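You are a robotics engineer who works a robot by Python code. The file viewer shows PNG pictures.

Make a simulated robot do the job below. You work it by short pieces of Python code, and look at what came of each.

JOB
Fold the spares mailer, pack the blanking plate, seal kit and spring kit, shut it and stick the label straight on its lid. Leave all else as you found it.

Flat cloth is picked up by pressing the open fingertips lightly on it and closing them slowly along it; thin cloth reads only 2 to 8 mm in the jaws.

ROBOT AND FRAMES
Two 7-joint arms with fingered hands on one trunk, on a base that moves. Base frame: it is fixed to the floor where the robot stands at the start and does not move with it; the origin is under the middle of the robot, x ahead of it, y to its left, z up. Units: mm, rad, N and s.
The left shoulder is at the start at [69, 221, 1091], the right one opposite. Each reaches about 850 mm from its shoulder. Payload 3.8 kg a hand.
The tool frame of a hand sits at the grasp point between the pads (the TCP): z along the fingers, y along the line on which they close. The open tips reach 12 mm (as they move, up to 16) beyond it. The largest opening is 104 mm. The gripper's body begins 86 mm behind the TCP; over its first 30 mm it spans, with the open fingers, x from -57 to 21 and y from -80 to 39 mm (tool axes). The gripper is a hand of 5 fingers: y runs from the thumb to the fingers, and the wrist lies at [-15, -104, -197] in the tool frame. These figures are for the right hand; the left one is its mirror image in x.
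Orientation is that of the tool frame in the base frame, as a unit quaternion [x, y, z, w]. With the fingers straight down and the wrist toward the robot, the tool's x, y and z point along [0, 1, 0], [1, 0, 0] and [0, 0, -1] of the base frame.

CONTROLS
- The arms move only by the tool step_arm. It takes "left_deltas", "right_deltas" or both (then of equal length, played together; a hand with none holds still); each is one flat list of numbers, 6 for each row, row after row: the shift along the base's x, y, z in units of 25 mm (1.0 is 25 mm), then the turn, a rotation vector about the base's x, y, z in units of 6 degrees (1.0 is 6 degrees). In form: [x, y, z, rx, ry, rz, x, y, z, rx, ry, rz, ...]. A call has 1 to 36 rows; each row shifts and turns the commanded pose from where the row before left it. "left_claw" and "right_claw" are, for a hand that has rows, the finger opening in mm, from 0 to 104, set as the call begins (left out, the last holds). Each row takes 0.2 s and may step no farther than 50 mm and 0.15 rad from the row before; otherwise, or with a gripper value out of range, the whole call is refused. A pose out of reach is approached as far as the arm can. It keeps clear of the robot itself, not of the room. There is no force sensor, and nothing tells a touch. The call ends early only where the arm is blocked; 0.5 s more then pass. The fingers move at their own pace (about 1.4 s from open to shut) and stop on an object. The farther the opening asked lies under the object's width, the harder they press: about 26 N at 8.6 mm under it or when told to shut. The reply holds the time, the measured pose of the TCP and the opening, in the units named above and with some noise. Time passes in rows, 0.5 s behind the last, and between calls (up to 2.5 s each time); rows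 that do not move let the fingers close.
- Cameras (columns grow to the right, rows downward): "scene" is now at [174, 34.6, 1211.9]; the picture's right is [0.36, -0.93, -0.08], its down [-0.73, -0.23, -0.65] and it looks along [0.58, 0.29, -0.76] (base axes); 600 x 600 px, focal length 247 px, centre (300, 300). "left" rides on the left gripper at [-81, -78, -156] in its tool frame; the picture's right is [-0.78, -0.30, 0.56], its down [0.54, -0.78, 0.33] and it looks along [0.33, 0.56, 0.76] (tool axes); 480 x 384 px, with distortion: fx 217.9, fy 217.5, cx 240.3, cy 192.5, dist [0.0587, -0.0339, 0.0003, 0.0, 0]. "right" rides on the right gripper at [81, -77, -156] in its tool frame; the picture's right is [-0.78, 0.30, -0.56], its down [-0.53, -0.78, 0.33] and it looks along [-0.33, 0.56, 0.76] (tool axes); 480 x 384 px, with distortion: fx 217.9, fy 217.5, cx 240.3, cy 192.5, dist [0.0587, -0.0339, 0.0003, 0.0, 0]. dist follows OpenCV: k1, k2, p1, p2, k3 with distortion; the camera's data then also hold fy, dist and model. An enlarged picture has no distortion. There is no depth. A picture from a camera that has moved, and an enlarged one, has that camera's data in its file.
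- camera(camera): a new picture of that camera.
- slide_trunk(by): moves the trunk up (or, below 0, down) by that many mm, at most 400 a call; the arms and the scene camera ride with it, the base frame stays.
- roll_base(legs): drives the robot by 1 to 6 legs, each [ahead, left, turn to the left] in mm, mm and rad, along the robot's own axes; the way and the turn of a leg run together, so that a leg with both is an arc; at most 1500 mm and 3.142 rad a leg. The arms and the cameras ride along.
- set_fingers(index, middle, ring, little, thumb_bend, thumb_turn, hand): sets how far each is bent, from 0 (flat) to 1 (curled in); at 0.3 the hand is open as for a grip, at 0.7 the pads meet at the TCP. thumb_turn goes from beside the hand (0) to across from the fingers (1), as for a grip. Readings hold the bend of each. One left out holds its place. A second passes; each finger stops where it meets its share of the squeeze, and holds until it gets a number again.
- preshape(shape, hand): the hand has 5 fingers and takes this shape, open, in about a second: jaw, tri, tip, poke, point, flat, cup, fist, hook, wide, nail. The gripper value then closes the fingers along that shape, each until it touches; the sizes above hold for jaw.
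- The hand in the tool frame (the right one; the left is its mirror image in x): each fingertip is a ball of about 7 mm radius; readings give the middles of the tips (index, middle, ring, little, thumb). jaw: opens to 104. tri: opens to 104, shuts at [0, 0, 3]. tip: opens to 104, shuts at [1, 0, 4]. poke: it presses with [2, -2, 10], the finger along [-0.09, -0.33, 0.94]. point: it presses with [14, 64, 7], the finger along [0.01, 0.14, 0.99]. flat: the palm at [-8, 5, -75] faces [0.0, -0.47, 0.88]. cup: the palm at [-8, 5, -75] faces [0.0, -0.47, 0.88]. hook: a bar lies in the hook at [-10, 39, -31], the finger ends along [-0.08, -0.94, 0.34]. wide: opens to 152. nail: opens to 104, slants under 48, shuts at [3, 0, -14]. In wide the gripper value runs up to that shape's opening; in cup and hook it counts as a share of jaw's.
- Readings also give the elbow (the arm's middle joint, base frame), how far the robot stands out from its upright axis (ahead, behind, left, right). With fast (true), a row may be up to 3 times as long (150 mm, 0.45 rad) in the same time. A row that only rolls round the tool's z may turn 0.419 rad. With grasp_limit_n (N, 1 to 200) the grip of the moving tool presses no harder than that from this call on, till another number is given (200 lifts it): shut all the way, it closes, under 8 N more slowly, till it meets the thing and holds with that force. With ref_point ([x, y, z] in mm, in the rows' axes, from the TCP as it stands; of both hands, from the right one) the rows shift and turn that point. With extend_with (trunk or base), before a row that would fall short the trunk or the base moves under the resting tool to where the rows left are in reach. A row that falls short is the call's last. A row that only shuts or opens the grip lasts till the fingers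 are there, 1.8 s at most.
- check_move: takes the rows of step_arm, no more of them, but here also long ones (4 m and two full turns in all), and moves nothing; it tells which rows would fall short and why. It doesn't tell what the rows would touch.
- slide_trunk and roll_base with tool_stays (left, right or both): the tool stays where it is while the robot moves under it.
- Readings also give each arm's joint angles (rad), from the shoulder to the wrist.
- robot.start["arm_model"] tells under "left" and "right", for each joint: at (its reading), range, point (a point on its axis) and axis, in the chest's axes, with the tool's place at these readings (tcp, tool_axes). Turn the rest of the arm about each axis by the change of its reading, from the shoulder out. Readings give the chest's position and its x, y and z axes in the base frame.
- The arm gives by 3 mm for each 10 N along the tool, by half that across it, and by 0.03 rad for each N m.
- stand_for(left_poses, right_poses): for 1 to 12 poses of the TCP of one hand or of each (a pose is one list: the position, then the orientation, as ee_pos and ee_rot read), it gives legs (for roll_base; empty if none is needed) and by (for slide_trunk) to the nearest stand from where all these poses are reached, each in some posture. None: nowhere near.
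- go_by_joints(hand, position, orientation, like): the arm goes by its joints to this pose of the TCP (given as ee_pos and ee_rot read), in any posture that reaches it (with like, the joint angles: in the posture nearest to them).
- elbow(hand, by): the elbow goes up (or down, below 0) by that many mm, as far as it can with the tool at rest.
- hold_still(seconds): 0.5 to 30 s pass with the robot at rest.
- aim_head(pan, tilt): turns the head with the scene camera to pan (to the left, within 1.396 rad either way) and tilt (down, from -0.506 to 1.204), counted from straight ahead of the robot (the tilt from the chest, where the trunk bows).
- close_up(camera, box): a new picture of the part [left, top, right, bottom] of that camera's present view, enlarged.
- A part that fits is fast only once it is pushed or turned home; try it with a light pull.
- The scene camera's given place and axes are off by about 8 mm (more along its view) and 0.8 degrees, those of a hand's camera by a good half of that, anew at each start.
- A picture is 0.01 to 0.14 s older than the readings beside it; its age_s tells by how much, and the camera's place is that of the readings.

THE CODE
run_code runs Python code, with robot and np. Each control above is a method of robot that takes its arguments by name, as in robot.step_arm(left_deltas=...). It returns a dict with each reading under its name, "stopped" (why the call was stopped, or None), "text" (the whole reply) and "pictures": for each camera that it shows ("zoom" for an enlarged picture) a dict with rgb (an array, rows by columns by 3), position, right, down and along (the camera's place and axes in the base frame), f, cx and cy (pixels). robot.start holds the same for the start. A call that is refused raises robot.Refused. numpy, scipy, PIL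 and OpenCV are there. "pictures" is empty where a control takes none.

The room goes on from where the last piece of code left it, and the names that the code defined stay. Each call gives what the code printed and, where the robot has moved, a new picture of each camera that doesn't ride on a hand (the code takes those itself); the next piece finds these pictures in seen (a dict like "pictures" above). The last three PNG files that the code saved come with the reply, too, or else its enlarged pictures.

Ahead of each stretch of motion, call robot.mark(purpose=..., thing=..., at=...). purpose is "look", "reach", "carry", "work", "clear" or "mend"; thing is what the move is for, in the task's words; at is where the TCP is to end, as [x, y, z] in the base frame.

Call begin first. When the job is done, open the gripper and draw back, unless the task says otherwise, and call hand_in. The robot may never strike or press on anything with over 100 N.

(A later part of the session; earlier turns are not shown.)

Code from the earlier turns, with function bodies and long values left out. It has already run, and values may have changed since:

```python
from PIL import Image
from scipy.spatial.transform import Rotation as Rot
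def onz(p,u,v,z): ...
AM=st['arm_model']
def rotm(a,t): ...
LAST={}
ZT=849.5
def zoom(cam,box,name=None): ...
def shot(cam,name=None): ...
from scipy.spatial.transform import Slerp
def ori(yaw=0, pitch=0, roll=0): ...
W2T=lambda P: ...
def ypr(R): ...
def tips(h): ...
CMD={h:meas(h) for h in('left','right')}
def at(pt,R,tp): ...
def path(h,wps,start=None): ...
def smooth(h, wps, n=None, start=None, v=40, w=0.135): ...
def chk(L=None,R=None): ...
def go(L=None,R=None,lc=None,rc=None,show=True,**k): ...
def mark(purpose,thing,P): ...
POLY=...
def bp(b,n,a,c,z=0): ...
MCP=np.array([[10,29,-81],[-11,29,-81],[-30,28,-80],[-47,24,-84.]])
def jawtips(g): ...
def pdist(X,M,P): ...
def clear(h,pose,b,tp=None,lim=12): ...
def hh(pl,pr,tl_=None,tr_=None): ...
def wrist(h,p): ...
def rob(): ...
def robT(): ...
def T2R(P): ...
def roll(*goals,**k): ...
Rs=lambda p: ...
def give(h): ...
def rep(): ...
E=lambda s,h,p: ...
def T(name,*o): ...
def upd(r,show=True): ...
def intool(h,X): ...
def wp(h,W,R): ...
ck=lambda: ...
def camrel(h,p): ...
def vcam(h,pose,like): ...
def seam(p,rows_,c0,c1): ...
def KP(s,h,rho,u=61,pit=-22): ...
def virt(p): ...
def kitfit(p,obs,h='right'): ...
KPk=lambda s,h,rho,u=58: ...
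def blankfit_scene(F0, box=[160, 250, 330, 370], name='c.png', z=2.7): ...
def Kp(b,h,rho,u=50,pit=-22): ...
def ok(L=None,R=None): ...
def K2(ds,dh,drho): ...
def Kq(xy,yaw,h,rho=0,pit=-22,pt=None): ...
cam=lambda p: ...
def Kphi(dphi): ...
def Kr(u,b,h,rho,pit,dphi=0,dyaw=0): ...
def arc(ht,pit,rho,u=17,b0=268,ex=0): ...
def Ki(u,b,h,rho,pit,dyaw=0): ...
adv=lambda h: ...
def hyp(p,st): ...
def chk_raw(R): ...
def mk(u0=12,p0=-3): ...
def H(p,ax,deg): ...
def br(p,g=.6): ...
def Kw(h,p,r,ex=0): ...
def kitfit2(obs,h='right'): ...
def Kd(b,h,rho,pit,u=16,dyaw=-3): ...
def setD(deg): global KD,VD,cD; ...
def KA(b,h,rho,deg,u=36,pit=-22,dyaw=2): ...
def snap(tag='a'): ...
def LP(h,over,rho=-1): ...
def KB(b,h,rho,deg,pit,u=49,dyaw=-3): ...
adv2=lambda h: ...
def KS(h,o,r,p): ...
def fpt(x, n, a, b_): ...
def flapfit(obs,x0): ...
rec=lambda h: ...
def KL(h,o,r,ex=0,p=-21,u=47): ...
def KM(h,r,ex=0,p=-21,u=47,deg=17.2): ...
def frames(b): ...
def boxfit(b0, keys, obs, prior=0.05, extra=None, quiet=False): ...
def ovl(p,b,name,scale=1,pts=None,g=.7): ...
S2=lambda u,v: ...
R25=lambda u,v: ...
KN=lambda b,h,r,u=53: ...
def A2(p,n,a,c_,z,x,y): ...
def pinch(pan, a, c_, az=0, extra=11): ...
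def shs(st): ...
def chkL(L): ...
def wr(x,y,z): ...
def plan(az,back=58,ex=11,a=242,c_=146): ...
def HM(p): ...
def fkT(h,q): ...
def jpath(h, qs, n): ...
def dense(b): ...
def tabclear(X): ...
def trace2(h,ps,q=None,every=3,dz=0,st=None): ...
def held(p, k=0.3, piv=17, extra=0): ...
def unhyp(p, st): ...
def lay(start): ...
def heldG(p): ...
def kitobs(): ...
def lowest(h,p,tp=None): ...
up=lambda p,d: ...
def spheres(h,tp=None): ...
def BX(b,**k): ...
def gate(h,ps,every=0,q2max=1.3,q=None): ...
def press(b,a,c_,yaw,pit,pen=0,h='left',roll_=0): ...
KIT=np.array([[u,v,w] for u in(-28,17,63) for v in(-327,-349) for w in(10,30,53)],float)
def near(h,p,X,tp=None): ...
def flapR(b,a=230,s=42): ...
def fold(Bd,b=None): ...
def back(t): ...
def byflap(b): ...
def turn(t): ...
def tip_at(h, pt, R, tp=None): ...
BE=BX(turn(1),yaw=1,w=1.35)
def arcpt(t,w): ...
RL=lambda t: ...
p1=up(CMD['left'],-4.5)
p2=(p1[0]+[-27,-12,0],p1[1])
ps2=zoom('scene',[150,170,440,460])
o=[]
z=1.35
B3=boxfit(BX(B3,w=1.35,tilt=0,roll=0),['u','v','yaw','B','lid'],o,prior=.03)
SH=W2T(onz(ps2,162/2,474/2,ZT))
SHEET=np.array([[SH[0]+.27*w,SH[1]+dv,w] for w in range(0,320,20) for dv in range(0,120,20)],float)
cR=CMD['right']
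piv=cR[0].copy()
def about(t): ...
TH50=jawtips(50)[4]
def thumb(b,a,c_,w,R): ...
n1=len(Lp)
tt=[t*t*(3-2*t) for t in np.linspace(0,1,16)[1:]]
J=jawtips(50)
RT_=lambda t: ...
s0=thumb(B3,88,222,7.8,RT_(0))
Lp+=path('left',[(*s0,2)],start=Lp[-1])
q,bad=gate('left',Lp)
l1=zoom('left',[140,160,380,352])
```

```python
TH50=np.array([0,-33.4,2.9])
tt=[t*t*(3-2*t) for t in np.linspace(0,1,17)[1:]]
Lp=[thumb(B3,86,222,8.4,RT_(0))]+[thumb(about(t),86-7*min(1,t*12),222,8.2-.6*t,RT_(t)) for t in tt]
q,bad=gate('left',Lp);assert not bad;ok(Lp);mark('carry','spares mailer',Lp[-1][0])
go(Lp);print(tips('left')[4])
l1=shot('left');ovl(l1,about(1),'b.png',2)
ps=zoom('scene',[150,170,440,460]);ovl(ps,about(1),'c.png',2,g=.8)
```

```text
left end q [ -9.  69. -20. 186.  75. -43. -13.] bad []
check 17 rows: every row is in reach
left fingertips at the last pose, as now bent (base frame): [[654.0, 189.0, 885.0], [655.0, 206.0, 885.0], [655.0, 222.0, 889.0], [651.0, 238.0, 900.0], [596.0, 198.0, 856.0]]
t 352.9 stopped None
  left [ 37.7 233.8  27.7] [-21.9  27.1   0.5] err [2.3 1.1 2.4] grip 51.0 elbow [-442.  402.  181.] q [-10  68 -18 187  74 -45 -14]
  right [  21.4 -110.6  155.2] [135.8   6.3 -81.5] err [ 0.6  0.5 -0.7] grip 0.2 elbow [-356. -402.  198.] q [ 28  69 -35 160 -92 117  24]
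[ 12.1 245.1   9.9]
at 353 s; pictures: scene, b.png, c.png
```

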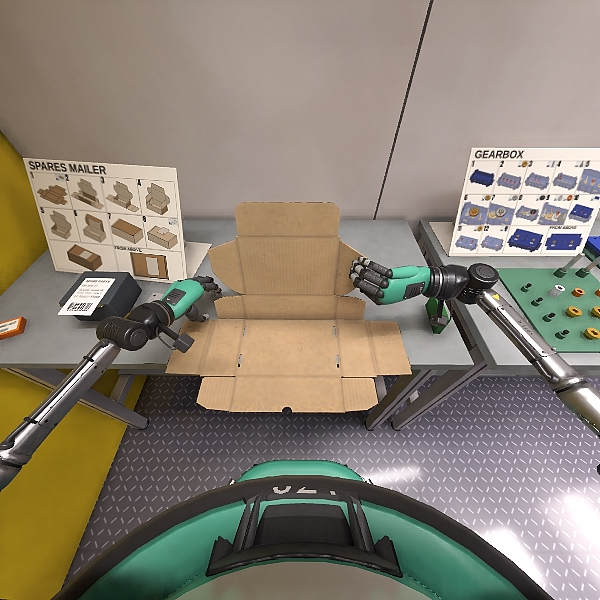

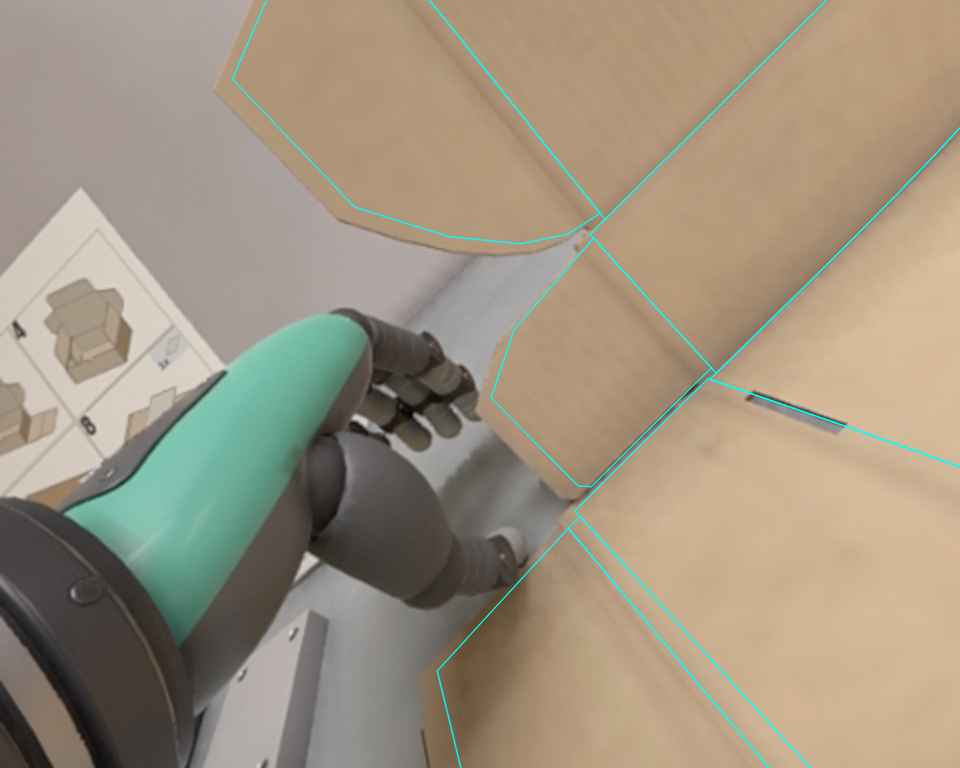

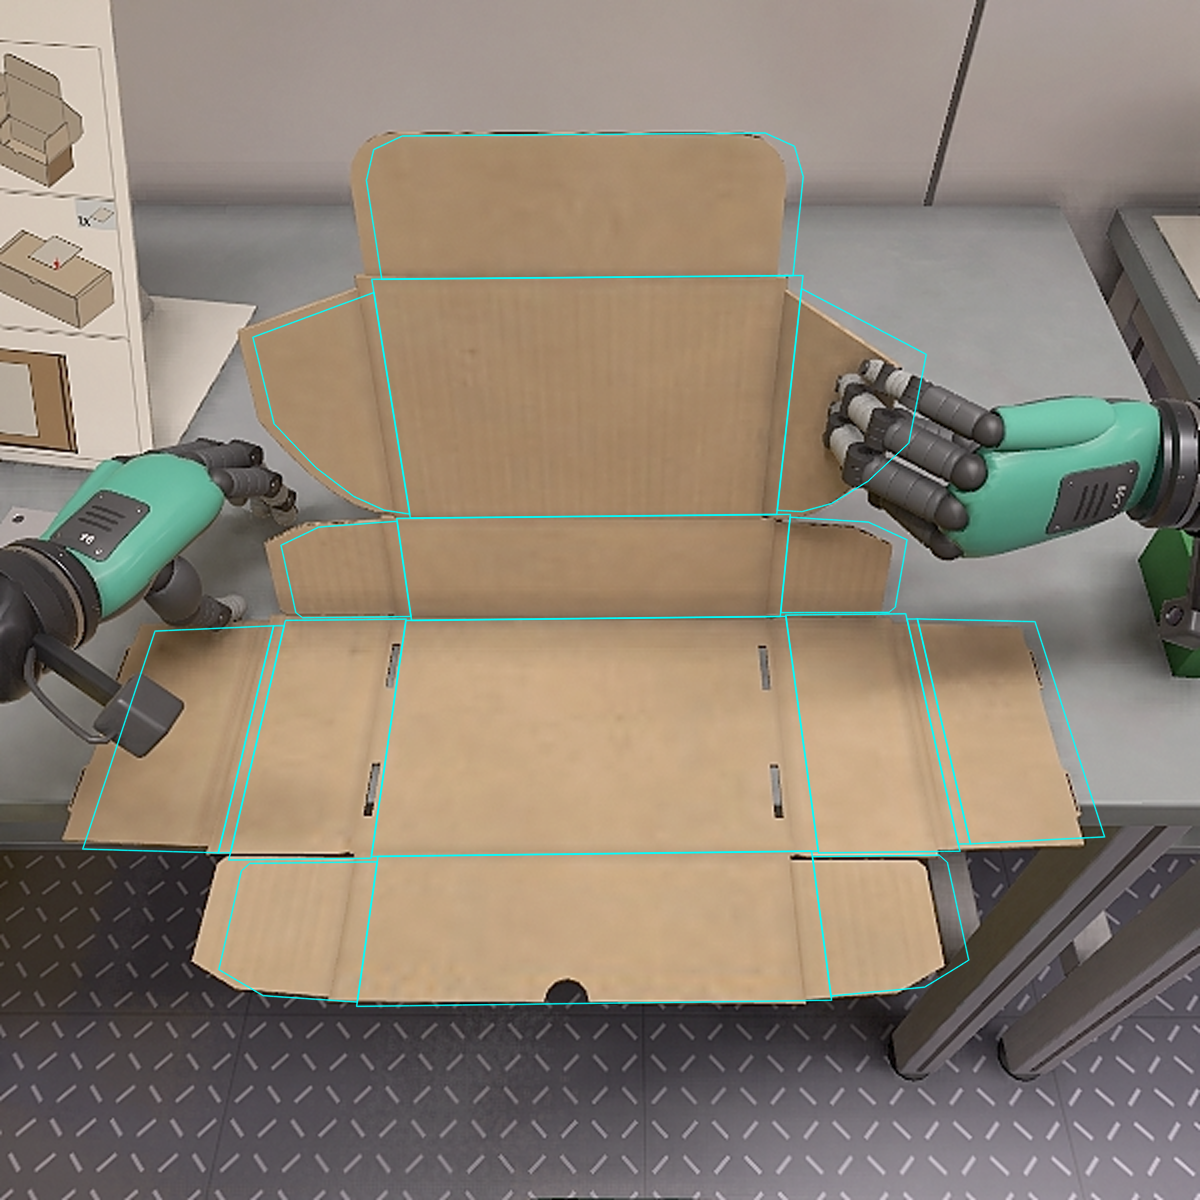

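```python
def jawtips(g):
    o=np.array([[6,59,3],[-11,59,4],[-28,60,0],[-43,57,-19],[0,-60,2.]]);c_=np.array([[6,7,4],[-11,7,4],[-27,8,0],[-42,10,-12],[0,-8,3.]]);t=g/104
    return c_+(o-c_)*t
B4=BX(about(1),u=-66,v=31,yaw=-.2,dR=28)
cR=CMD['right'];cL=CMD['left'];zR=cR[1][:,2]
Rp=[cR]*2+smooth('right',[(cR[0]-zR*28+[0,0,10],cR[1]),(cR[0]-zR*75+[0,0,45],cR[1]),(np.array([-110,-215,170.]),ori(25,35))],n=16)
q,bad=gate('right',Rp,3)
print([near('right',p,KIT,jawtips(50)) for p in Rp[:9:2]],[clear('right',p,B4,jawtips(56),8) for p in Rp[::3]])
Lp=smooth('left',[(cL[0]+[4,16,45],cL[1]),(np.array([-20,225,120.]),ori(-40,22)),(np.array([-20,130,135.]),ori(-60,20))],n=12)
q,badL=gate('left',Lp,4);print([clear('left',p,B4,jawtips(50),12) for p in Lp[::2]]);chk(Lp,Rp);
```

```text
0 [ 29.  69. -35. 159. -91. 118.  24.] elbow [-356. -397.  198.] wd [477.]
   3 [  8.  88. -14. 181. -77. 119.  30.] elbow [-403. -443.  229.] wd [430.]
   6 [-31.  94.  12. 202. -64.  95.  47.] elbow [-471. -458.  246.] wd [380.]
   9 [-66.  90.  35. 222. -59.  69.  71.] elbow [-531. -455.  265.] wd [329.]
   12 [-93.  89.  50. 240. -58.  38.  98.] elbow [-569. -456.  297.] wd [282.]
   15 [-115.  100.   62.  251.  -69.    1.  143.] elbow [-566. -474.  340.] wd [246.]
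   17 [-111.   98.   56.  251.   27.  -24.   65.] elbow [-568. -471.  331.] wd [233.]
right end q [-111.   98.   56.  251.   27.  -24.   65.] bad [(15, np.float64(0.04), np.float64(1.0), np.float64(0.24)), (16, np.float64(0.09), np.float64(0.98), np.float64(0.97)), (17, np.float64(0.13), np.float64(0.98), np.float64(0.12))]
[('cam', 21.4), ('cam', 38.9), ('cam', 96.5), ('cam', 146.0), ('thumb', 168.2)] [{}, {}, {}, {}, {}, {}]
   0 [ -9.  72. -15. 190.  79. -48. -13.] elbow [-442.  412.  192.] wd [411.]
   4 [-15. 100.  -9. 206. 114. -53. -23.] elbow [-444.  468.  254.] wd [371.]
   8 [  1. 109. -20. 208. 147. -67. -51.] elbow [-417.  479.  275.] wd [367.]
   11 [ 29.  93. -42. 202. 145. -86. -58.] elbow [-370.  449.  243.] wd [380.]
left end q [ 29.  93. -42. 202. 145. -86. -58.] bad []
[{}, {}, {}, {}, {}, {}]
check 18 rows: right hand would fall short: row 16, 17, 18 (row 16: joint 1, 4 at its end (1 is at the shoulder); short by 3.0 mm and 0.07 rad; the last pose is in reach with the trunk moved by 50.0 mm; with extend_with the robot looks for a place from which the rows are in reach)
left fingertips at the last pose, as now bent (base frame): [[624.0, 56.0, 991.0], [635.0, 69.0, 991.0], [646.0, 81.0, 995.0], [654.0, 96.0, 1007.0], [583.0, 102.0, 970.0]]
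right fingertips at the last pose, as now bent (base frame): [[627.0, -269.0, 1017.0], [638.0, -282.0, 1018.0], [648.0, -294.0, 1019.0], [654.0, -309.0, 1032.0], [624.0, -280.0, 1011.0]]
at 353 s; pictures: scene
```

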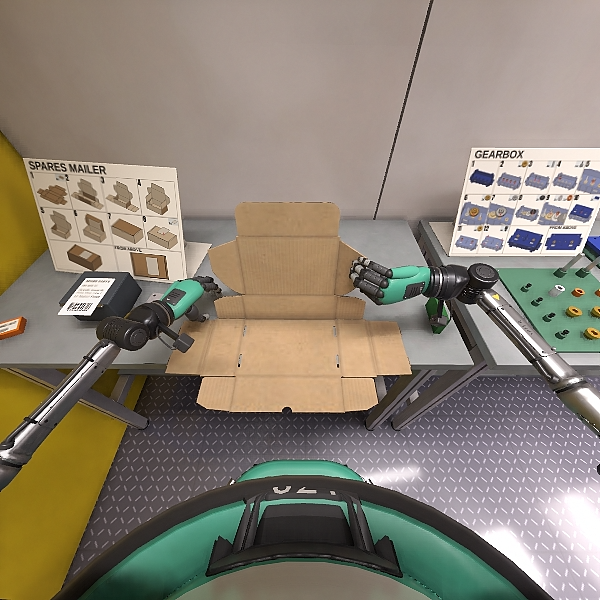

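```python
Rp=[cR]*2+smooth('right',[(cR[0]-zR*25+[0,0,8],cR[1]),(cR[0]-zR*50+[15,-10,20],cR[1])],n=5)
Lp=smooth('left',[(cL[0]+[4,16,45],cL[1]),(np.array([35,240,115.]),ori(-35,22))],n=7)
q,bad=gate('right',Rp);q,badL=gate('left',Lp);assert not bad and not badL;ok(Lp,Rp)
st=(-580,30,0)
for t in(.3,.6,1):
    s_=np.array([-462.7,1.4,.2])*(1-t)+np.array(st)*t
    print(clear('right',unhyp(Rp[-1],s_),B4,jawtips(56),20),clear('left',unhyp(Lp[-1],s_),B4,jawtips(50),20),near('right',unhyp(Rp[-1],s_),KIT))
mark('clear','spares mailer',Rp[-1][0])
go(Lp,Rp,rc=60)
ps=zoom('scene',[150,170,440,460]);ovl(ps,B4,'c.png',2,g=.8)
```

```text
right end q [ 20.  80. -23. 167. -82. 123.  26.] bad []
left end q [  8.  98. -21. 194. 124. -65. -32.] bad []
check 7 rows: every row is in reach
left fingertips at the last pose, as now bent (base frame): [[649.0, 189.0, 972.0], [654.0, 205.0, 972.0], [658.0, 221.0, 976.0], [659.0, 237.0, 988.0], [593.0, 213.0, 948.0]]
right fingertips at the last pose, as now bent (base frame): [[717.0, -181.0, 1027.0], [720.0, -181.0, 1044.0], [723.0, -181.0, 1059.0], [717.0, -191.0, 1076.0], [729.0, -186.0, 1031.0]]
{} {} ('cam', 65.4)
{} {} ('cam', 95.0)
{} {} ('cam', 138.7)
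t 355.3 stopped None
  left [ 37. 241. 114.] [-35.2  22.    0.1] err [ 2.  1. -1.] grip 51.1 elbow [-407.  464.  250.] q [  8  99 -21 194 125 -65 -32]
  right [   0.6 -155.6  184. ] [135.8   6.4 -81.6] err [-1.4  1.7  0.8] grip 59.2 elbow [-378. -429.  217.] q [ 19  81 -23 168 -82 122  26]
at 355 s; pictures: scene, c.png
```

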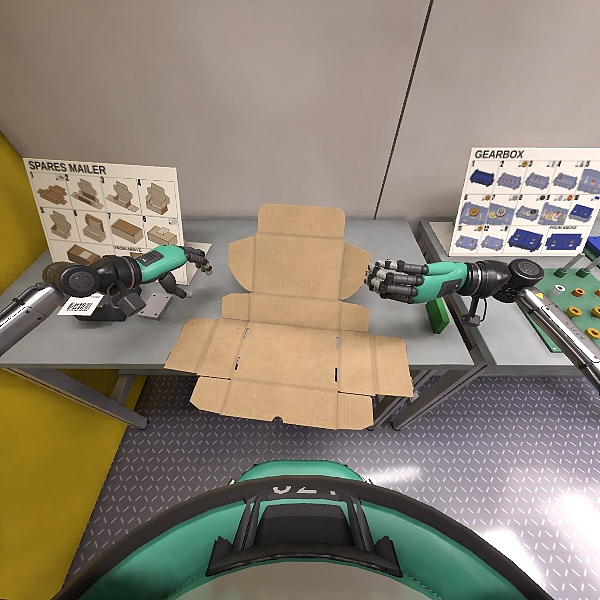

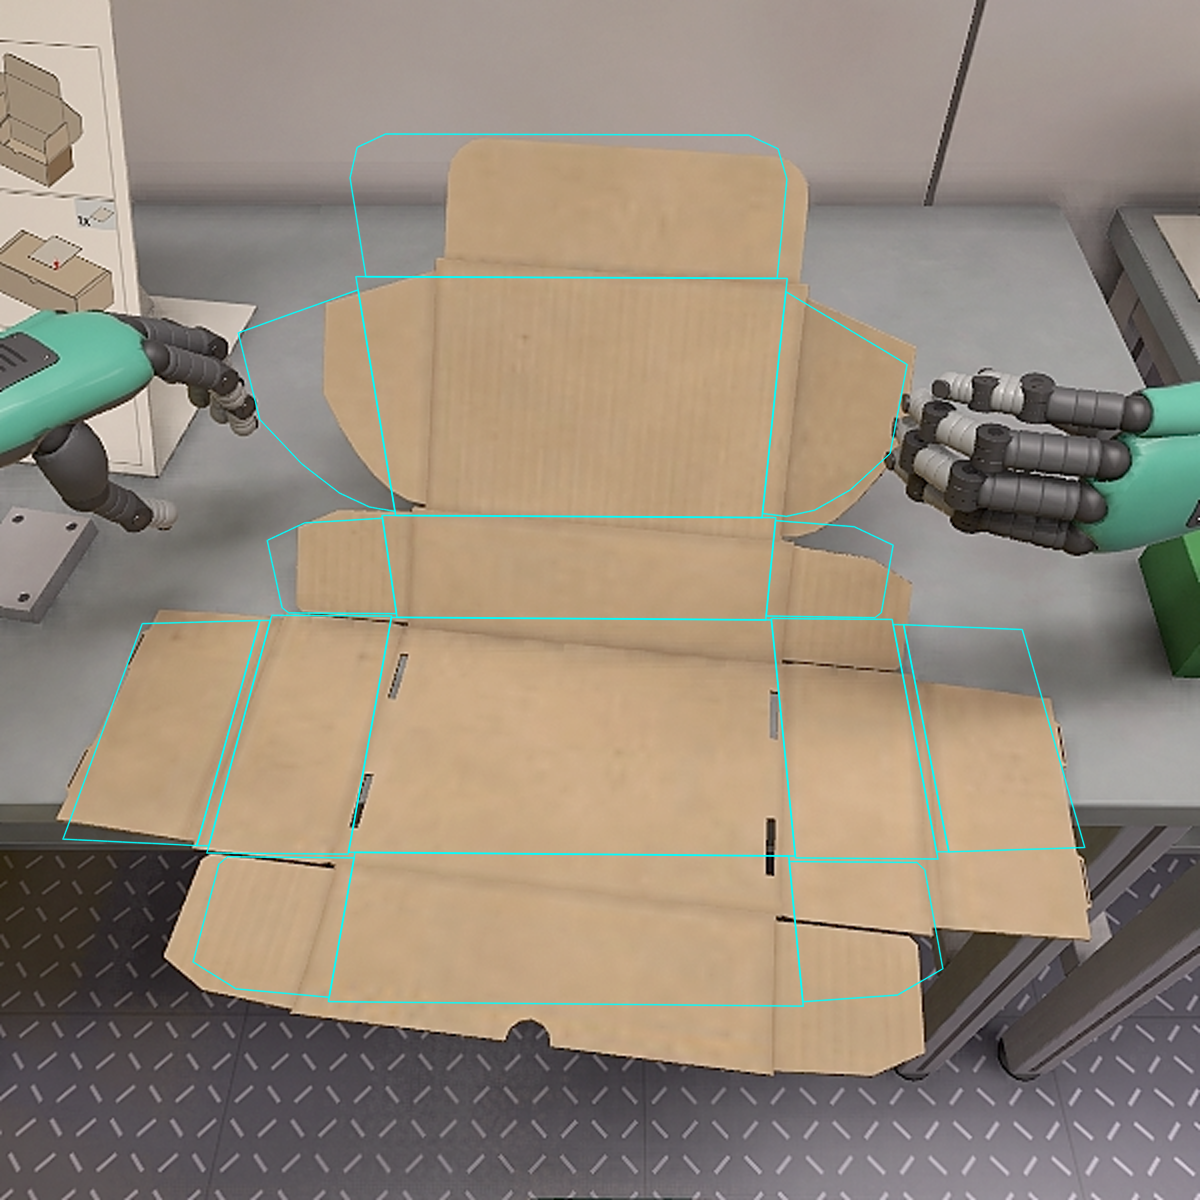

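```python
l1=shot('left');r1=shot('right')
o=[];z=1.35
for n,a,c_,x,y in[('base',-76,-119,778,917),('base',-76,119,334,865),('base',76,119,406,624),('base',76,-119,784,662),('iR',-70,-274,1089,938),('iR',70,-274,1052,700),('iL',-70,274,58,818),('iL',70,274,160,610),('F',-151,-115.5,773,1074),('F',-151,115.5,291,1012),('lid',299,107.5,438,259),('lid',299,-107.5,807,286),('lid',152,107.5,427,508),('lid',152,-107.5,783,537),('eBR',133,-186.5,912,581),('eBL',133,186.5,298,529),('dL',268,173.5,327,302),('dR',268,-173.5,916,348)]: A2(ps,n,a,c_,z,x,y)
B5=boxfit(BX(B4,u=-85,v=30,yaw=-6,B=55,lid=0),['u','v','yaw','B','lid','dR','dL'],o,prior=.02)
ovl(l1,B5,'a.png',2);ovl(r1,B5,'b.png',2);ovl(ps,B5,'c.png',2,g=.8)
```

```text
{'u': -84.9, 'v': 31.8, 'yaw': -6.4, 'B': 47.7, 'lid': 0.7, 'dR': 23.5, 'dL': 0.4}
res [2.7 2.5 1.7 1.7 1.7 1.3 0.5 0.6 0.5 0.4 0.1 0.3 0.5 1.4 1.  1.6 1.5 0.4]
at 355 s; pictures: a.png, b.png, c.png
```

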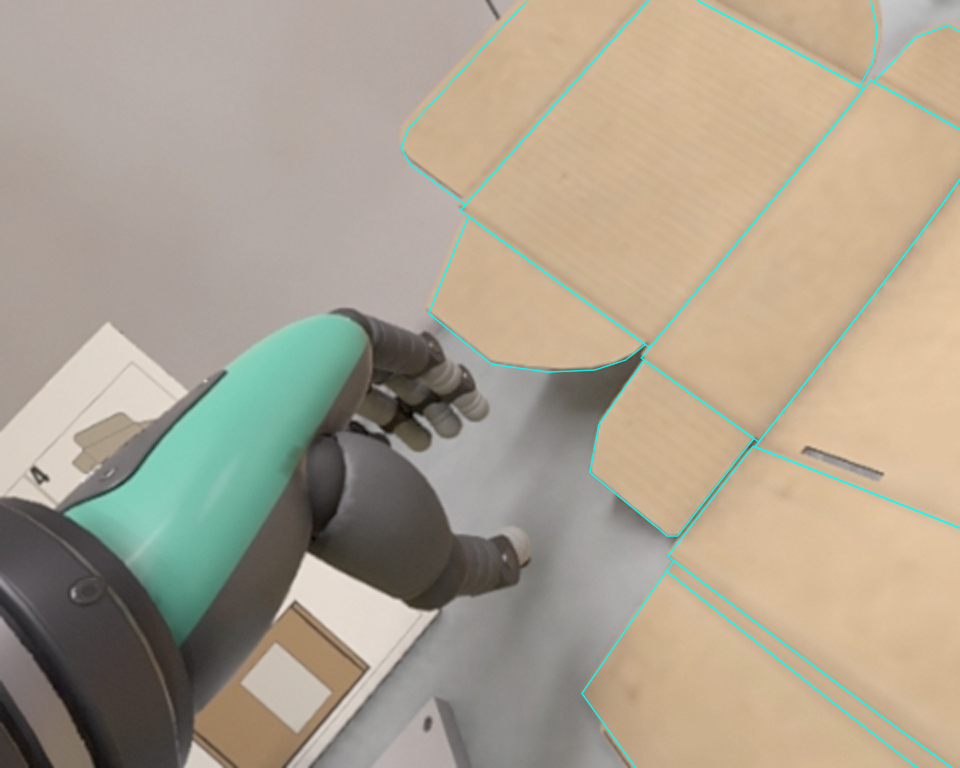

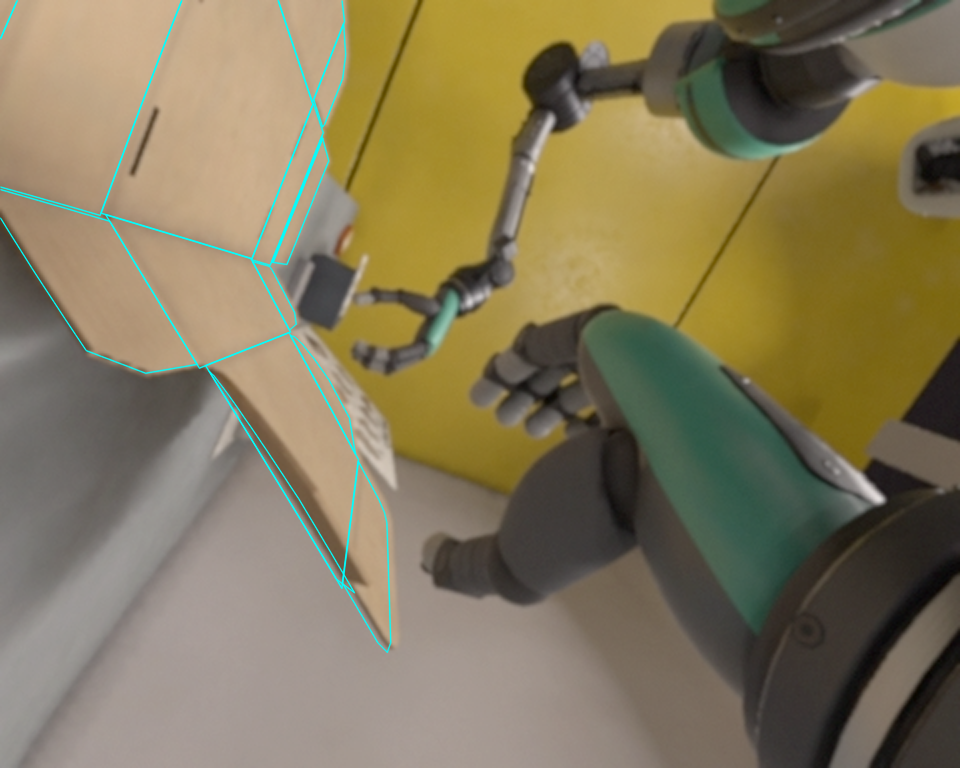

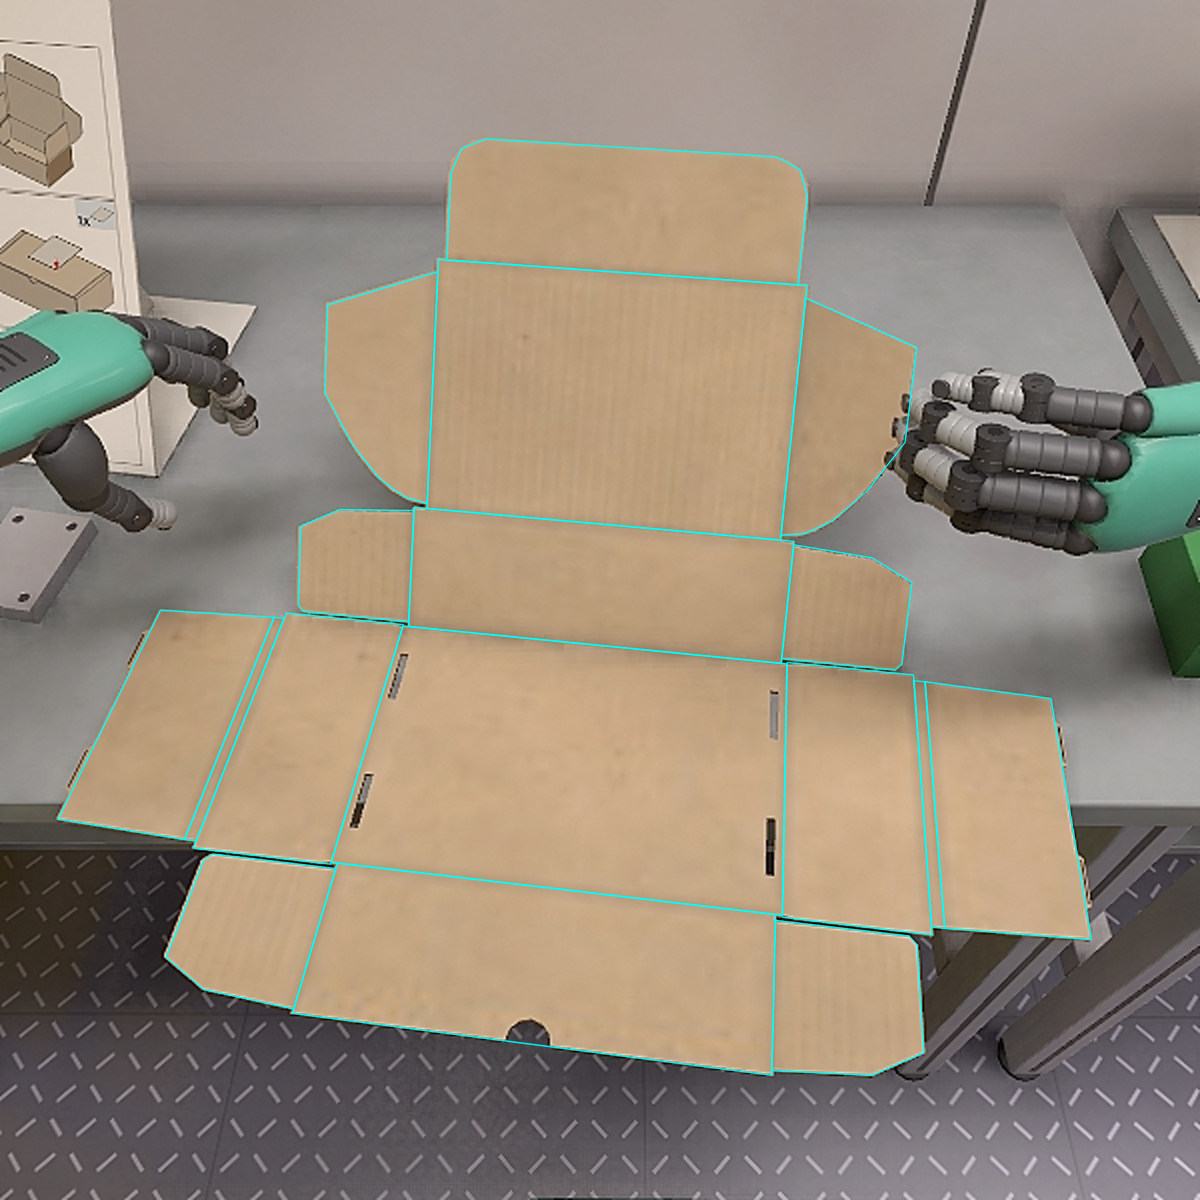

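```python
st=(-590,30,0)
for t in(.3,.6,1):
    s_=np.array([-462.7,1.4,.2])*(1-t)+np.array(st)*t
    print(clear('right',unhyp(CMD['right'],s_),B5,None,25),clear('left',unhyp(CMD['left'],s_),B5,None,25))
mark('reach','spares mailer',[-230,-30,20])
r=roll(st)
def solve_touch(h,R,tool,b,pan,a,c_,side,tp,gap=0,pans=None):
    # put tool point on the panel's face (side -1 outer, +1 inner) at (a,c), then back off along the normal till no part of the hand cuts the panel(s)
    f=frames(b);n=f[pan][:3,2]*side;P_=(f[pan]@[a,c_,0,1])[:3]
    for d in np.arange(7,60,.25):
        p=at(P_+n*d,R,tool);nm,X,r=spheres(h,tp);X=X@R.T+p[0]
        if min((pdist(X,f[k],POLY[k])-r).min() for k in(pans or[pan]))>=gap: break
    return p
J80=jawtips(80);TH80=J80[4]
def frontpose(Fd,b=None):
    b=BX(b or B5,F=Fd);pit=np.interp(Fd,[0,40,90,135,175],[58,52,45,35,28]);rad=np.interp(Fd,[0,30,175],[58,55,56])
    return solve_touch('right',ori(np.interp(Fd,[0,90],[18,8]),pit),TH80,b,'F',-76-rad,-55,-1,J80)
P0_=frontpose(0);pre=(P0_[0]+[-45,-12,-14],P0_[1])
Rp=smooth('right',[(np.array([-190,-130,150.]),Slerp([0,1],Rot.from_matrix([CMD['right'][1],pre[1]]))(.5).as_matrix()),(pre[0]+[-12,-15,50],pre[1]),pre],n=20)
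Fp=[frontpose(x) for x in np.linspace(0,174,33)]
q,bad=gate('right',Rp,3);q,bad2=gate('right',Fp,8,q=q)
print([clear('right',p,B5,J80,15) for p in Rp[::3]],T2R(wrist('right',pre)))
JC=np.array(jawtips(0))
HL=tip_at('left',bp(B5,'base',34,50)*[1,1,0]+[0,0,11],ori(-72,18),JC*[-1,1,1])
for Fd in(0,60,90,130,174): print(Fd,frontpose(Fd)[0].round(),hh(HL,frontpose(Fd),JC,J80),clear('left',HL,BX(B5,F=Fd),JC,20),clear('right',frontpose(Fd),BX(B5,F=Fd),J80,15))
```

```text
{} {}
{} {}
{} {}
t 357.2 stopped None
  left [-89.3 269.7 114.8] [-35.3  21.9   0.2] err [0. 0. 0.] grip 51.1 elbow [-532.  490.  249.] q [  8  99 -20 194 125 -65 -32]
  right [-125.8 -127.2  183.8] [135.5   6.5 -81.4] err [0. 0. 0.] grip 59.2 elbow [-507. -398.  217.] q [ 19  81 -23 168 -82 122  26]
robot [-586.9   30.5] -0.1 [555.0, 369.0, 539.0, 503.0]
   0 [ 11.  81. -19. 173. -78. 116.  29.] elbow [-523. -399.  214.] wd [448.]
   3 [-13.  78.  -8. 185. -67.  99.  36.] elbow [-572. -395.  205.] wd [420.]
   6 [-34.  70.  -1. 196. -59.  84.  40.] elbow [-621. -379.  198.] wd [394.]
   9 [-52.  59.   3. 206. -52.  69.  43.] elbow [-669. -353.  194.] wd [370.]
   12 [-66.  40.  -5. 216. -50.  54.  40.] elbow [-717. -304.  192.] wd [347.]
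   15 [-76.  16. -18. 215. -50.  44.  31.] elbow [-753. -231.  195.] wd [348.]
   18 [-76.  -5. -23. 199. -48.  45.  25.] elbow [-753. -168.  192.] wd [389.]
   19 [-69.  -9. -22. 186. -47.  51.  22.] elbow [-736. -158.  180.] wd [420.]
right end q [-69.  -9. -22. 186. -47.  51.  22.] bad []
   0 [-56. -10. -24. 184. -49.  40.  25.] elbow [-705. -155.  161.] wd [424.]
   8 [-58. -12. -32. 207. -53.   5.  25.] elbow [-711. -146.  165.] wd [369.]
   16 [-46. -18. -35. 210. -54. -24.  23.] elbow [-677. -128.  152.] wd [361.]
   24 [-22. -14. -33. 201. -41. -54.  19.] elbow [-612. -139.  131.] wd [384.]
   32 [ -7. -14. -30. 184. -34. -65.  18.] elbow [-569. -140.  127.] wd [423.]
right end q [ -7. -14. -30. 184. -34. -65.  18.] bad []
[{}, {}, {}, {}, {}, {}, {}] [ 133.1 -126.   872. ]
0 [-202.   -1.   20.] ('index', 'indextip', 119) {'base': ('thumbtip', 1.0), 'B': ('littletip', 14.4), 'table': ('thumbtip', 3.5)} {'F': ('thumb', 0.1)}
60 [-172.   -5.   83.] ('index', 'indextip', 91) {'base': ('thumbtip', 1.0), 'B': ('littletip', 14.4), 'table': ('thumbtip', 3.5)} {'F': ('thumbtip', 0.0)}
90 [-143.   -9.   92.] ('index', 'indextip', 74) {'base': ('thumbtip', 1.0), 'B': ('littletip', 14.4), 'table': ('thumbtip', 3.5)} {'F': ('thumbtip', 0.0)}
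130 [-101.  -12.   80.] ('index', 'indextip', 52) {'base': ('thumbtip', 1.0), 'B': ('littletip', 14.4), 'table': ('thumbtip', 3.5)} {'F': ('thumbtip', 0.0)}
174 [-71. -15.  41.] ('index', 'index', 48) {'base': ('thumbtip', 1.0), 'F': ('thumb', 17.5), 'B': ('littletip', 14.4), 'table': ('thumbtip', 3.5)} {'base': ('thumbtip', 5.9), 'F': ('thumbtip', 0.0), 'table': ('thumbtip', 8.4)}
at 357 s; pictures: scene
```

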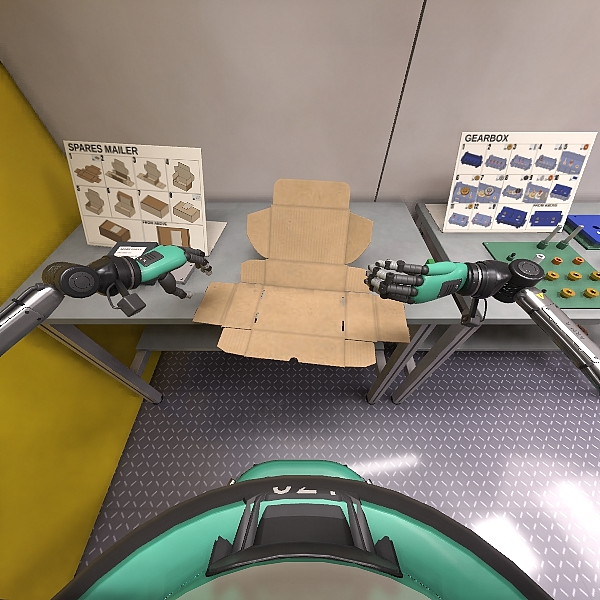

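```python
import inspect,time
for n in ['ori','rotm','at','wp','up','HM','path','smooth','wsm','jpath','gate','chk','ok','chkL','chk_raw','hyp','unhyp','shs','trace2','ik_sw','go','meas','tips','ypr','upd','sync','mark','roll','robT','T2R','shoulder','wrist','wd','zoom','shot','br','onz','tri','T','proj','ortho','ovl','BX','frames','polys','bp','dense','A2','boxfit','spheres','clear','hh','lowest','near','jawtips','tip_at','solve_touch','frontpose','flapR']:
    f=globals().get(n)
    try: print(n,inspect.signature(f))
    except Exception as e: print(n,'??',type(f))
print(B5)
print(CMD)
```

```text
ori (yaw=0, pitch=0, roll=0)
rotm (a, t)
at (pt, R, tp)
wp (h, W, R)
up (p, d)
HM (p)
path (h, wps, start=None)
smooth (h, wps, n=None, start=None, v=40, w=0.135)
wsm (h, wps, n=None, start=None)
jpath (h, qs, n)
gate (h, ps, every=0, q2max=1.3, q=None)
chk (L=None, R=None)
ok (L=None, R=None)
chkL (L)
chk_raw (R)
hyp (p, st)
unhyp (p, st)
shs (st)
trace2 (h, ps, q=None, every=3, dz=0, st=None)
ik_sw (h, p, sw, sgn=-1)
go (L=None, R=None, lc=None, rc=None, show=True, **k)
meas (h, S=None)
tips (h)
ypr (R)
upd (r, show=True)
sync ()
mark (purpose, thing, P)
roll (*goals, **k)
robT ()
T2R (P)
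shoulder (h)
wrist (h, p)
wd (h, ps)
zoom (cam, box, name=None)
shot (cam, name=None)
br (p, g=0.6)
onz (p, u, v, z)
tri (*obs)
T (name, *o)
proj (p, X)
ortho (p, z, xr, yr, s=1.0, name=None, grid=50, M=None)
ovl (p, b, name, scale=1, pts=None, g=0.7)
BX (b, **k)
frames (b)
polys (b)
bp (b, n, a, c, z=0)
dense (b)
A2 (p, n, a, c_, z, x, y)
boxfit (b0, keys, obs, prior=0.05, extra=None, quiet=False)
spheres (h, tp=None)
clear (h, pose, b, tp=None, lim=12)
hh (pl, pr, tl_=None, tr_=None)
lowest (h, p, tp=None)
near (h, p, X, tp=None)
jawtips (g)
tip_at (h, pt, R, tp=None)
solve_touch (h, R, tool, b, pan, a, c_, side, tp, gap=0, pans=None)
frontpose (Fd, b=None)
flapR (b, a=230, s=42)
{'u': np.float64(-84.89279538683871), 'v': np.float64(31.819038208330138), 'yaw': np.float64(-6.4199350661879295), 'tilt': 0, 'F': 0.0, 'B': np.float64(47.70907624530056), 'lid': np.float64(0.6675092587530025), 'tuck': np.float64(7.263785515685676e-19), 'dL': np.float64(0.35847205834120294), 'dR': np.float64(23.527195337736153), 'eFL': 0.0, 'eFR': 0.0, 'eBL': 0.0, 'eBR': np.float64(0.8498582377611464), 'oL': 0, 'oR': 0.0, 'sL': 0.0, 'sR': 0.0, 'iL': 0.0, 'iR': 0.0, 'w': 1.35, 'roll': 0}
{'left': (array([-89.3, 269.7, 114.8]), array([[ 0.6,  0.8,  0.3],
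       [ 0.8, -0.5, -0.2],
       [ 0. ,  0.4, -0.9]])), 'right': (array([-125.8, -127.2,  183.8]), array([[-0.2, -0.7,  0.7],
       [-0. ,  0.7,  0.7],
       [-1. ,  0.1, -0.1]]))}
at 357 s; pictures: none, as the robot has not moved
```

```python
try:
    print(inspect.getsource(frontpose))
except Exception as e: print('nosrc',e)
p=shot('scene')
ovl(p,B5,'o1.png',2)
np.set_printoptions(precision=1,suppress=True,linewidth=200)
print('pre',pre[0],ypr(pre[1]))
for i in range(0,len(Fp),3): print(i,Fp[i][0],np.round(ypr(Fp[i][1]),0),np.round(T2R(wrist('right',Fp[i])),0))
print(len(Rp),len(Fp),len(HL))
print([ (np.round(x[0]),np.round(ypr(x[1]))) for x in HL])
print(robT())
```

```text
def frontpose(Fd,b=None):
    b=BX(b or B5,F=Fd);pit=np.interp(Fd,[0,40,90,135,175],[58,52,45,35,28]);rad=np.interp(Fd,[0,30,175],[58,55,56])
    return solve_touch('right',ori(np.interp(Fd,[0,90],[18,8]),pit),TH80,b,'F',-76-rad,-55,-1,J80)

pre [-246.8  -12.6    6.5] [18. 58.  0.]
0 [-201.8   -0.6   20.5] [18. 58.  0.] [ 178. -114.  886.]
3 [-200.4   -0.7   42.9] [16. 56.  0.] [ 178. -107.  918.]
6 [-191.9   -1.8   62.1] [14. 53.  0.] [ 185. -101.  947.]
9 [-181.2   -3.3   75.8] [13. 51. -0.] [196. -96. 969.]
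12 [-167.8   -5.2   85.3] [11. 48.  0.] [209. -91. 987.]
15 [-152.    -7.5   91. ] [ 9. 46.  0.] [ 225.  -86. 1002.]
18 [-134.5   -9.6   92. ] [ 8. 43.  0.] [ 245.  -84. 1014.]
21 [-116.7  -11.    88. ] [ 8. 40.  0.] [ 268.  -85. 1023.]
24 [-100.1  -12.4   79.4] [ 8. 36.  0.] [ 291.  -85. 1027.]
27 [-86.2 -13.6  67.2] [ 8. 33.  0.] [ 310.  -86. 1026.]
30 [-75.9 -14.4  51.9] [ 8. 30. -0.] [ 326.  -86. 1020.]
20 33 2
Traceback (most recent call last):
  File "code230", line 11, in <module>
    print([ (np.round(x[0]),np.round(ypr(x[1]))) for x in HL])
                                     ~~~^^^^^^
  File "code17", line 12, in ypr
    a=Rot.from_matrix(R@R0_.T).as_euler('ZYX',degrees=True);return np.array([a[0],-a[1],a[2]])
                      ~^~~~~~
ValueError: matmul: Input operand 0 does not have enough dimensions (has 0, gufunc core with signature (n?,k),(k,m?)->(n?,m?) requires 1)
at 357 s; pictures: o1.png
```

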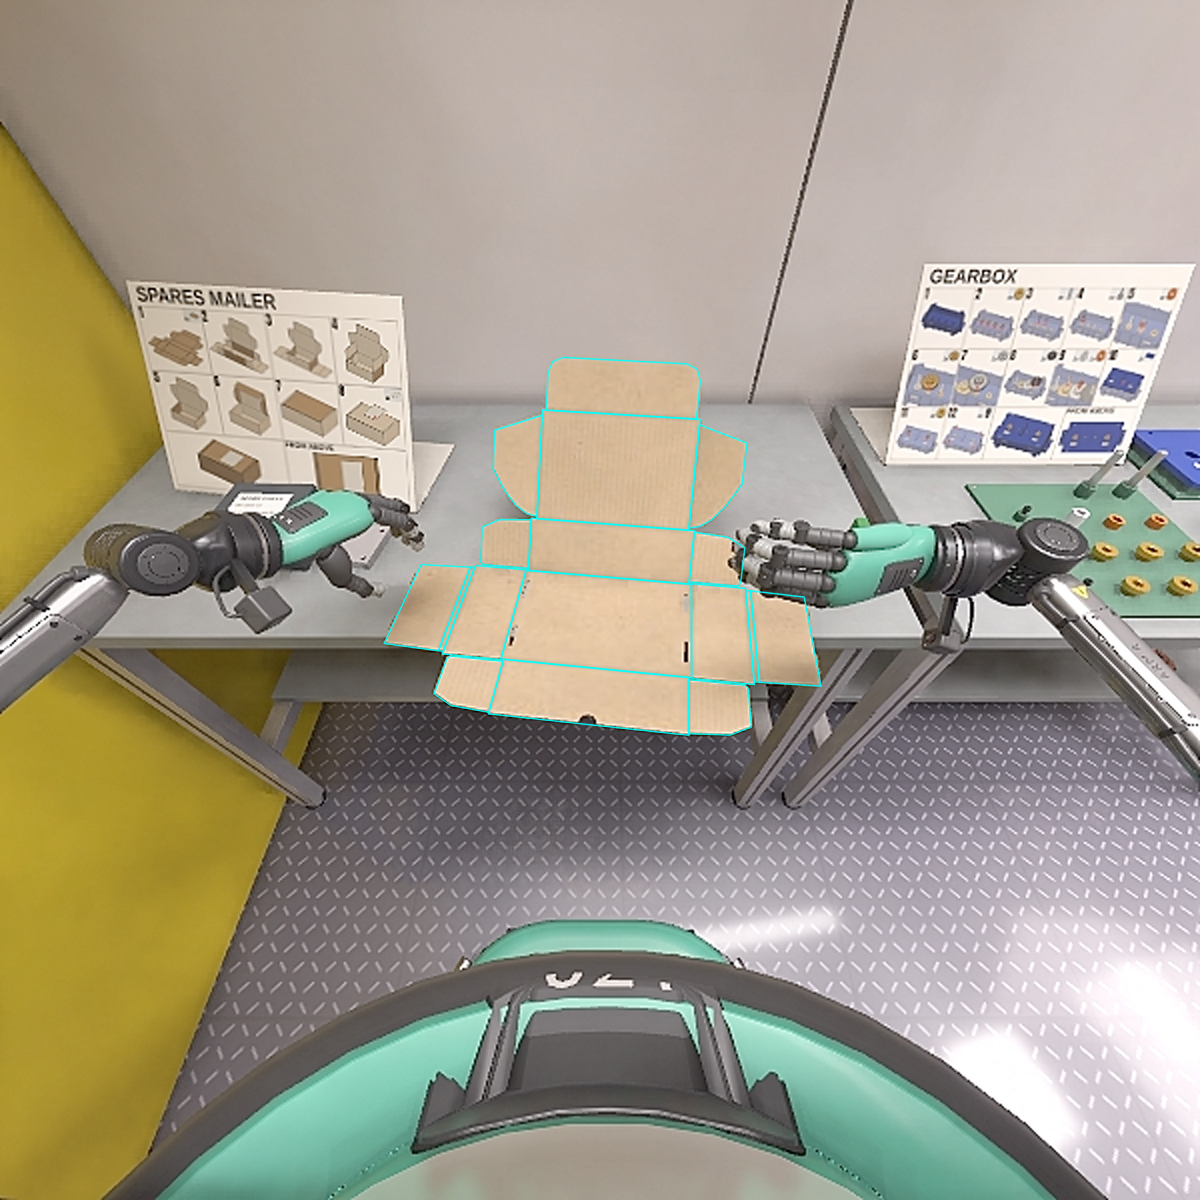

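```python
print(HL[0],ypr(HL[1]),MCP)
print(LAST.keys())
print(AM['right']['range'])
```

```text
[-48.   80.1  16.3] [-72.  18.   0.] [[ 10.  29. -81.]
 [-11.  29. -81.]
 [-30.  28. -80.]
 [-47.  24. -84.]]
dict_keys(['stopped', 't', 'left_ee_pos', 'left_ee_rot', 'left_grip_width', 'left_shape', 'left_bend', 'left_fingertips', 'left_joint angles', 'left_elbow', 'right_ee_pos', 'right_ee_rot', 'right_grip_width', 'right_shape', 'right_bend', 'right_fingertips', 'right_joint angles', 'right_elbow', 'trunk travel left (down, up)', 'robot x, y, heading', 'stands out', 'chest position', 'chest axes', 'head pan, tilt', 'arm_model', "left joints allow a turn about the tool's z of", "right joints allow a turn about the tool's z of", 'stopped in row 9 (right hand)', 'stopped in row 6 (left hand)', 'left hand out of reach, approached as far as the arm can', 'right hand out of reach, approached as far as the arm can', 'cut short'])
[[-1.15192, 2.96706], [-0.40143, 2.56563], [-2.56563, 2.56563], [0.03491, 2.51327], [-2.86234, 2.86234], [-2.00713, 2.00713], [-3.00197, 3.00197]]
at 357 s; pictures: none, as the robot has not moved
```

```python
z=zoom('scene',[55,130,215,260],'sheet.png')
```

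```text
at 357 s; pictures: sheet.png
```

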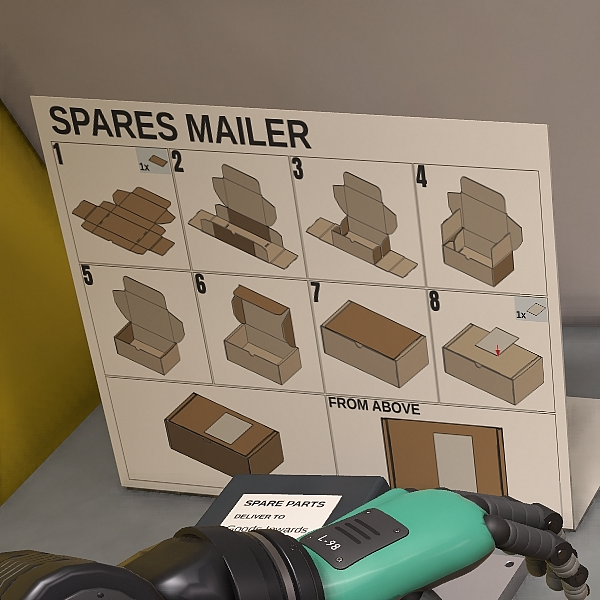

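```python
def show(h,ps,ev=3,b=None,tp=None,lim=10):
    for i,p in enumerate(ps):
        if i%ev==0 or i==len(ps)-1: print(i,np.round(p[0]),np.round(ypr(p[1])),'wr',np.round(T2R(wrist(h,p))),clear(h,p,b,tp,lim) if b else '')
show('right',Rp,2,B5,J80)
print(chk_raw(Rp))
print(chk_raw((Rp+path('right',[Fp[0]],Rp[-1])+Fp[1::3])[:36]))
```

```text
0 [-133. -128.  183.] [133.  11. -81.] wr [ 388. -370. 1056.] {}
2 [-147. -129.  178.] [127.  20. -80.] wr [ 355. -366. 1037.] {}
4 [-161. -130.  171.] [120.  29. -78.] wr [ 321. -357. 1018.] {}
6 [-175. -130.  161.] [112.  38. -74.] wr [ 286. -345. 1000.] {}
8 [-190. -130.  150.] [102.  46. -68.] wr [ 252. -329.  985.] {}
10 [-207. -121.  138.] [ 89.  53. -59.] wr [ 217. -303.  973.] {}
12 [-227.  -97.  121.] [ 72.  58. -45.] wr [ 181. -261.  960.] {}
14 [-245.  -67.  100.] [ 51.  61. -28.] wr [ 149. -211.  947.] {}
16 [-257.  -39.   74.] [29. 60. -9.] wr [ 127. -163.  931.] {}
18 [-255.  -20.   36.] [18. 58. -0.] wr [ 125. -133.  901.] {}
19 [-247.  -13.    6.] [18. 58. -0.] wr [ 133. -126.  872.] {}
every row is in reach
every row is in reach
at 357 s; pictures: scene
```

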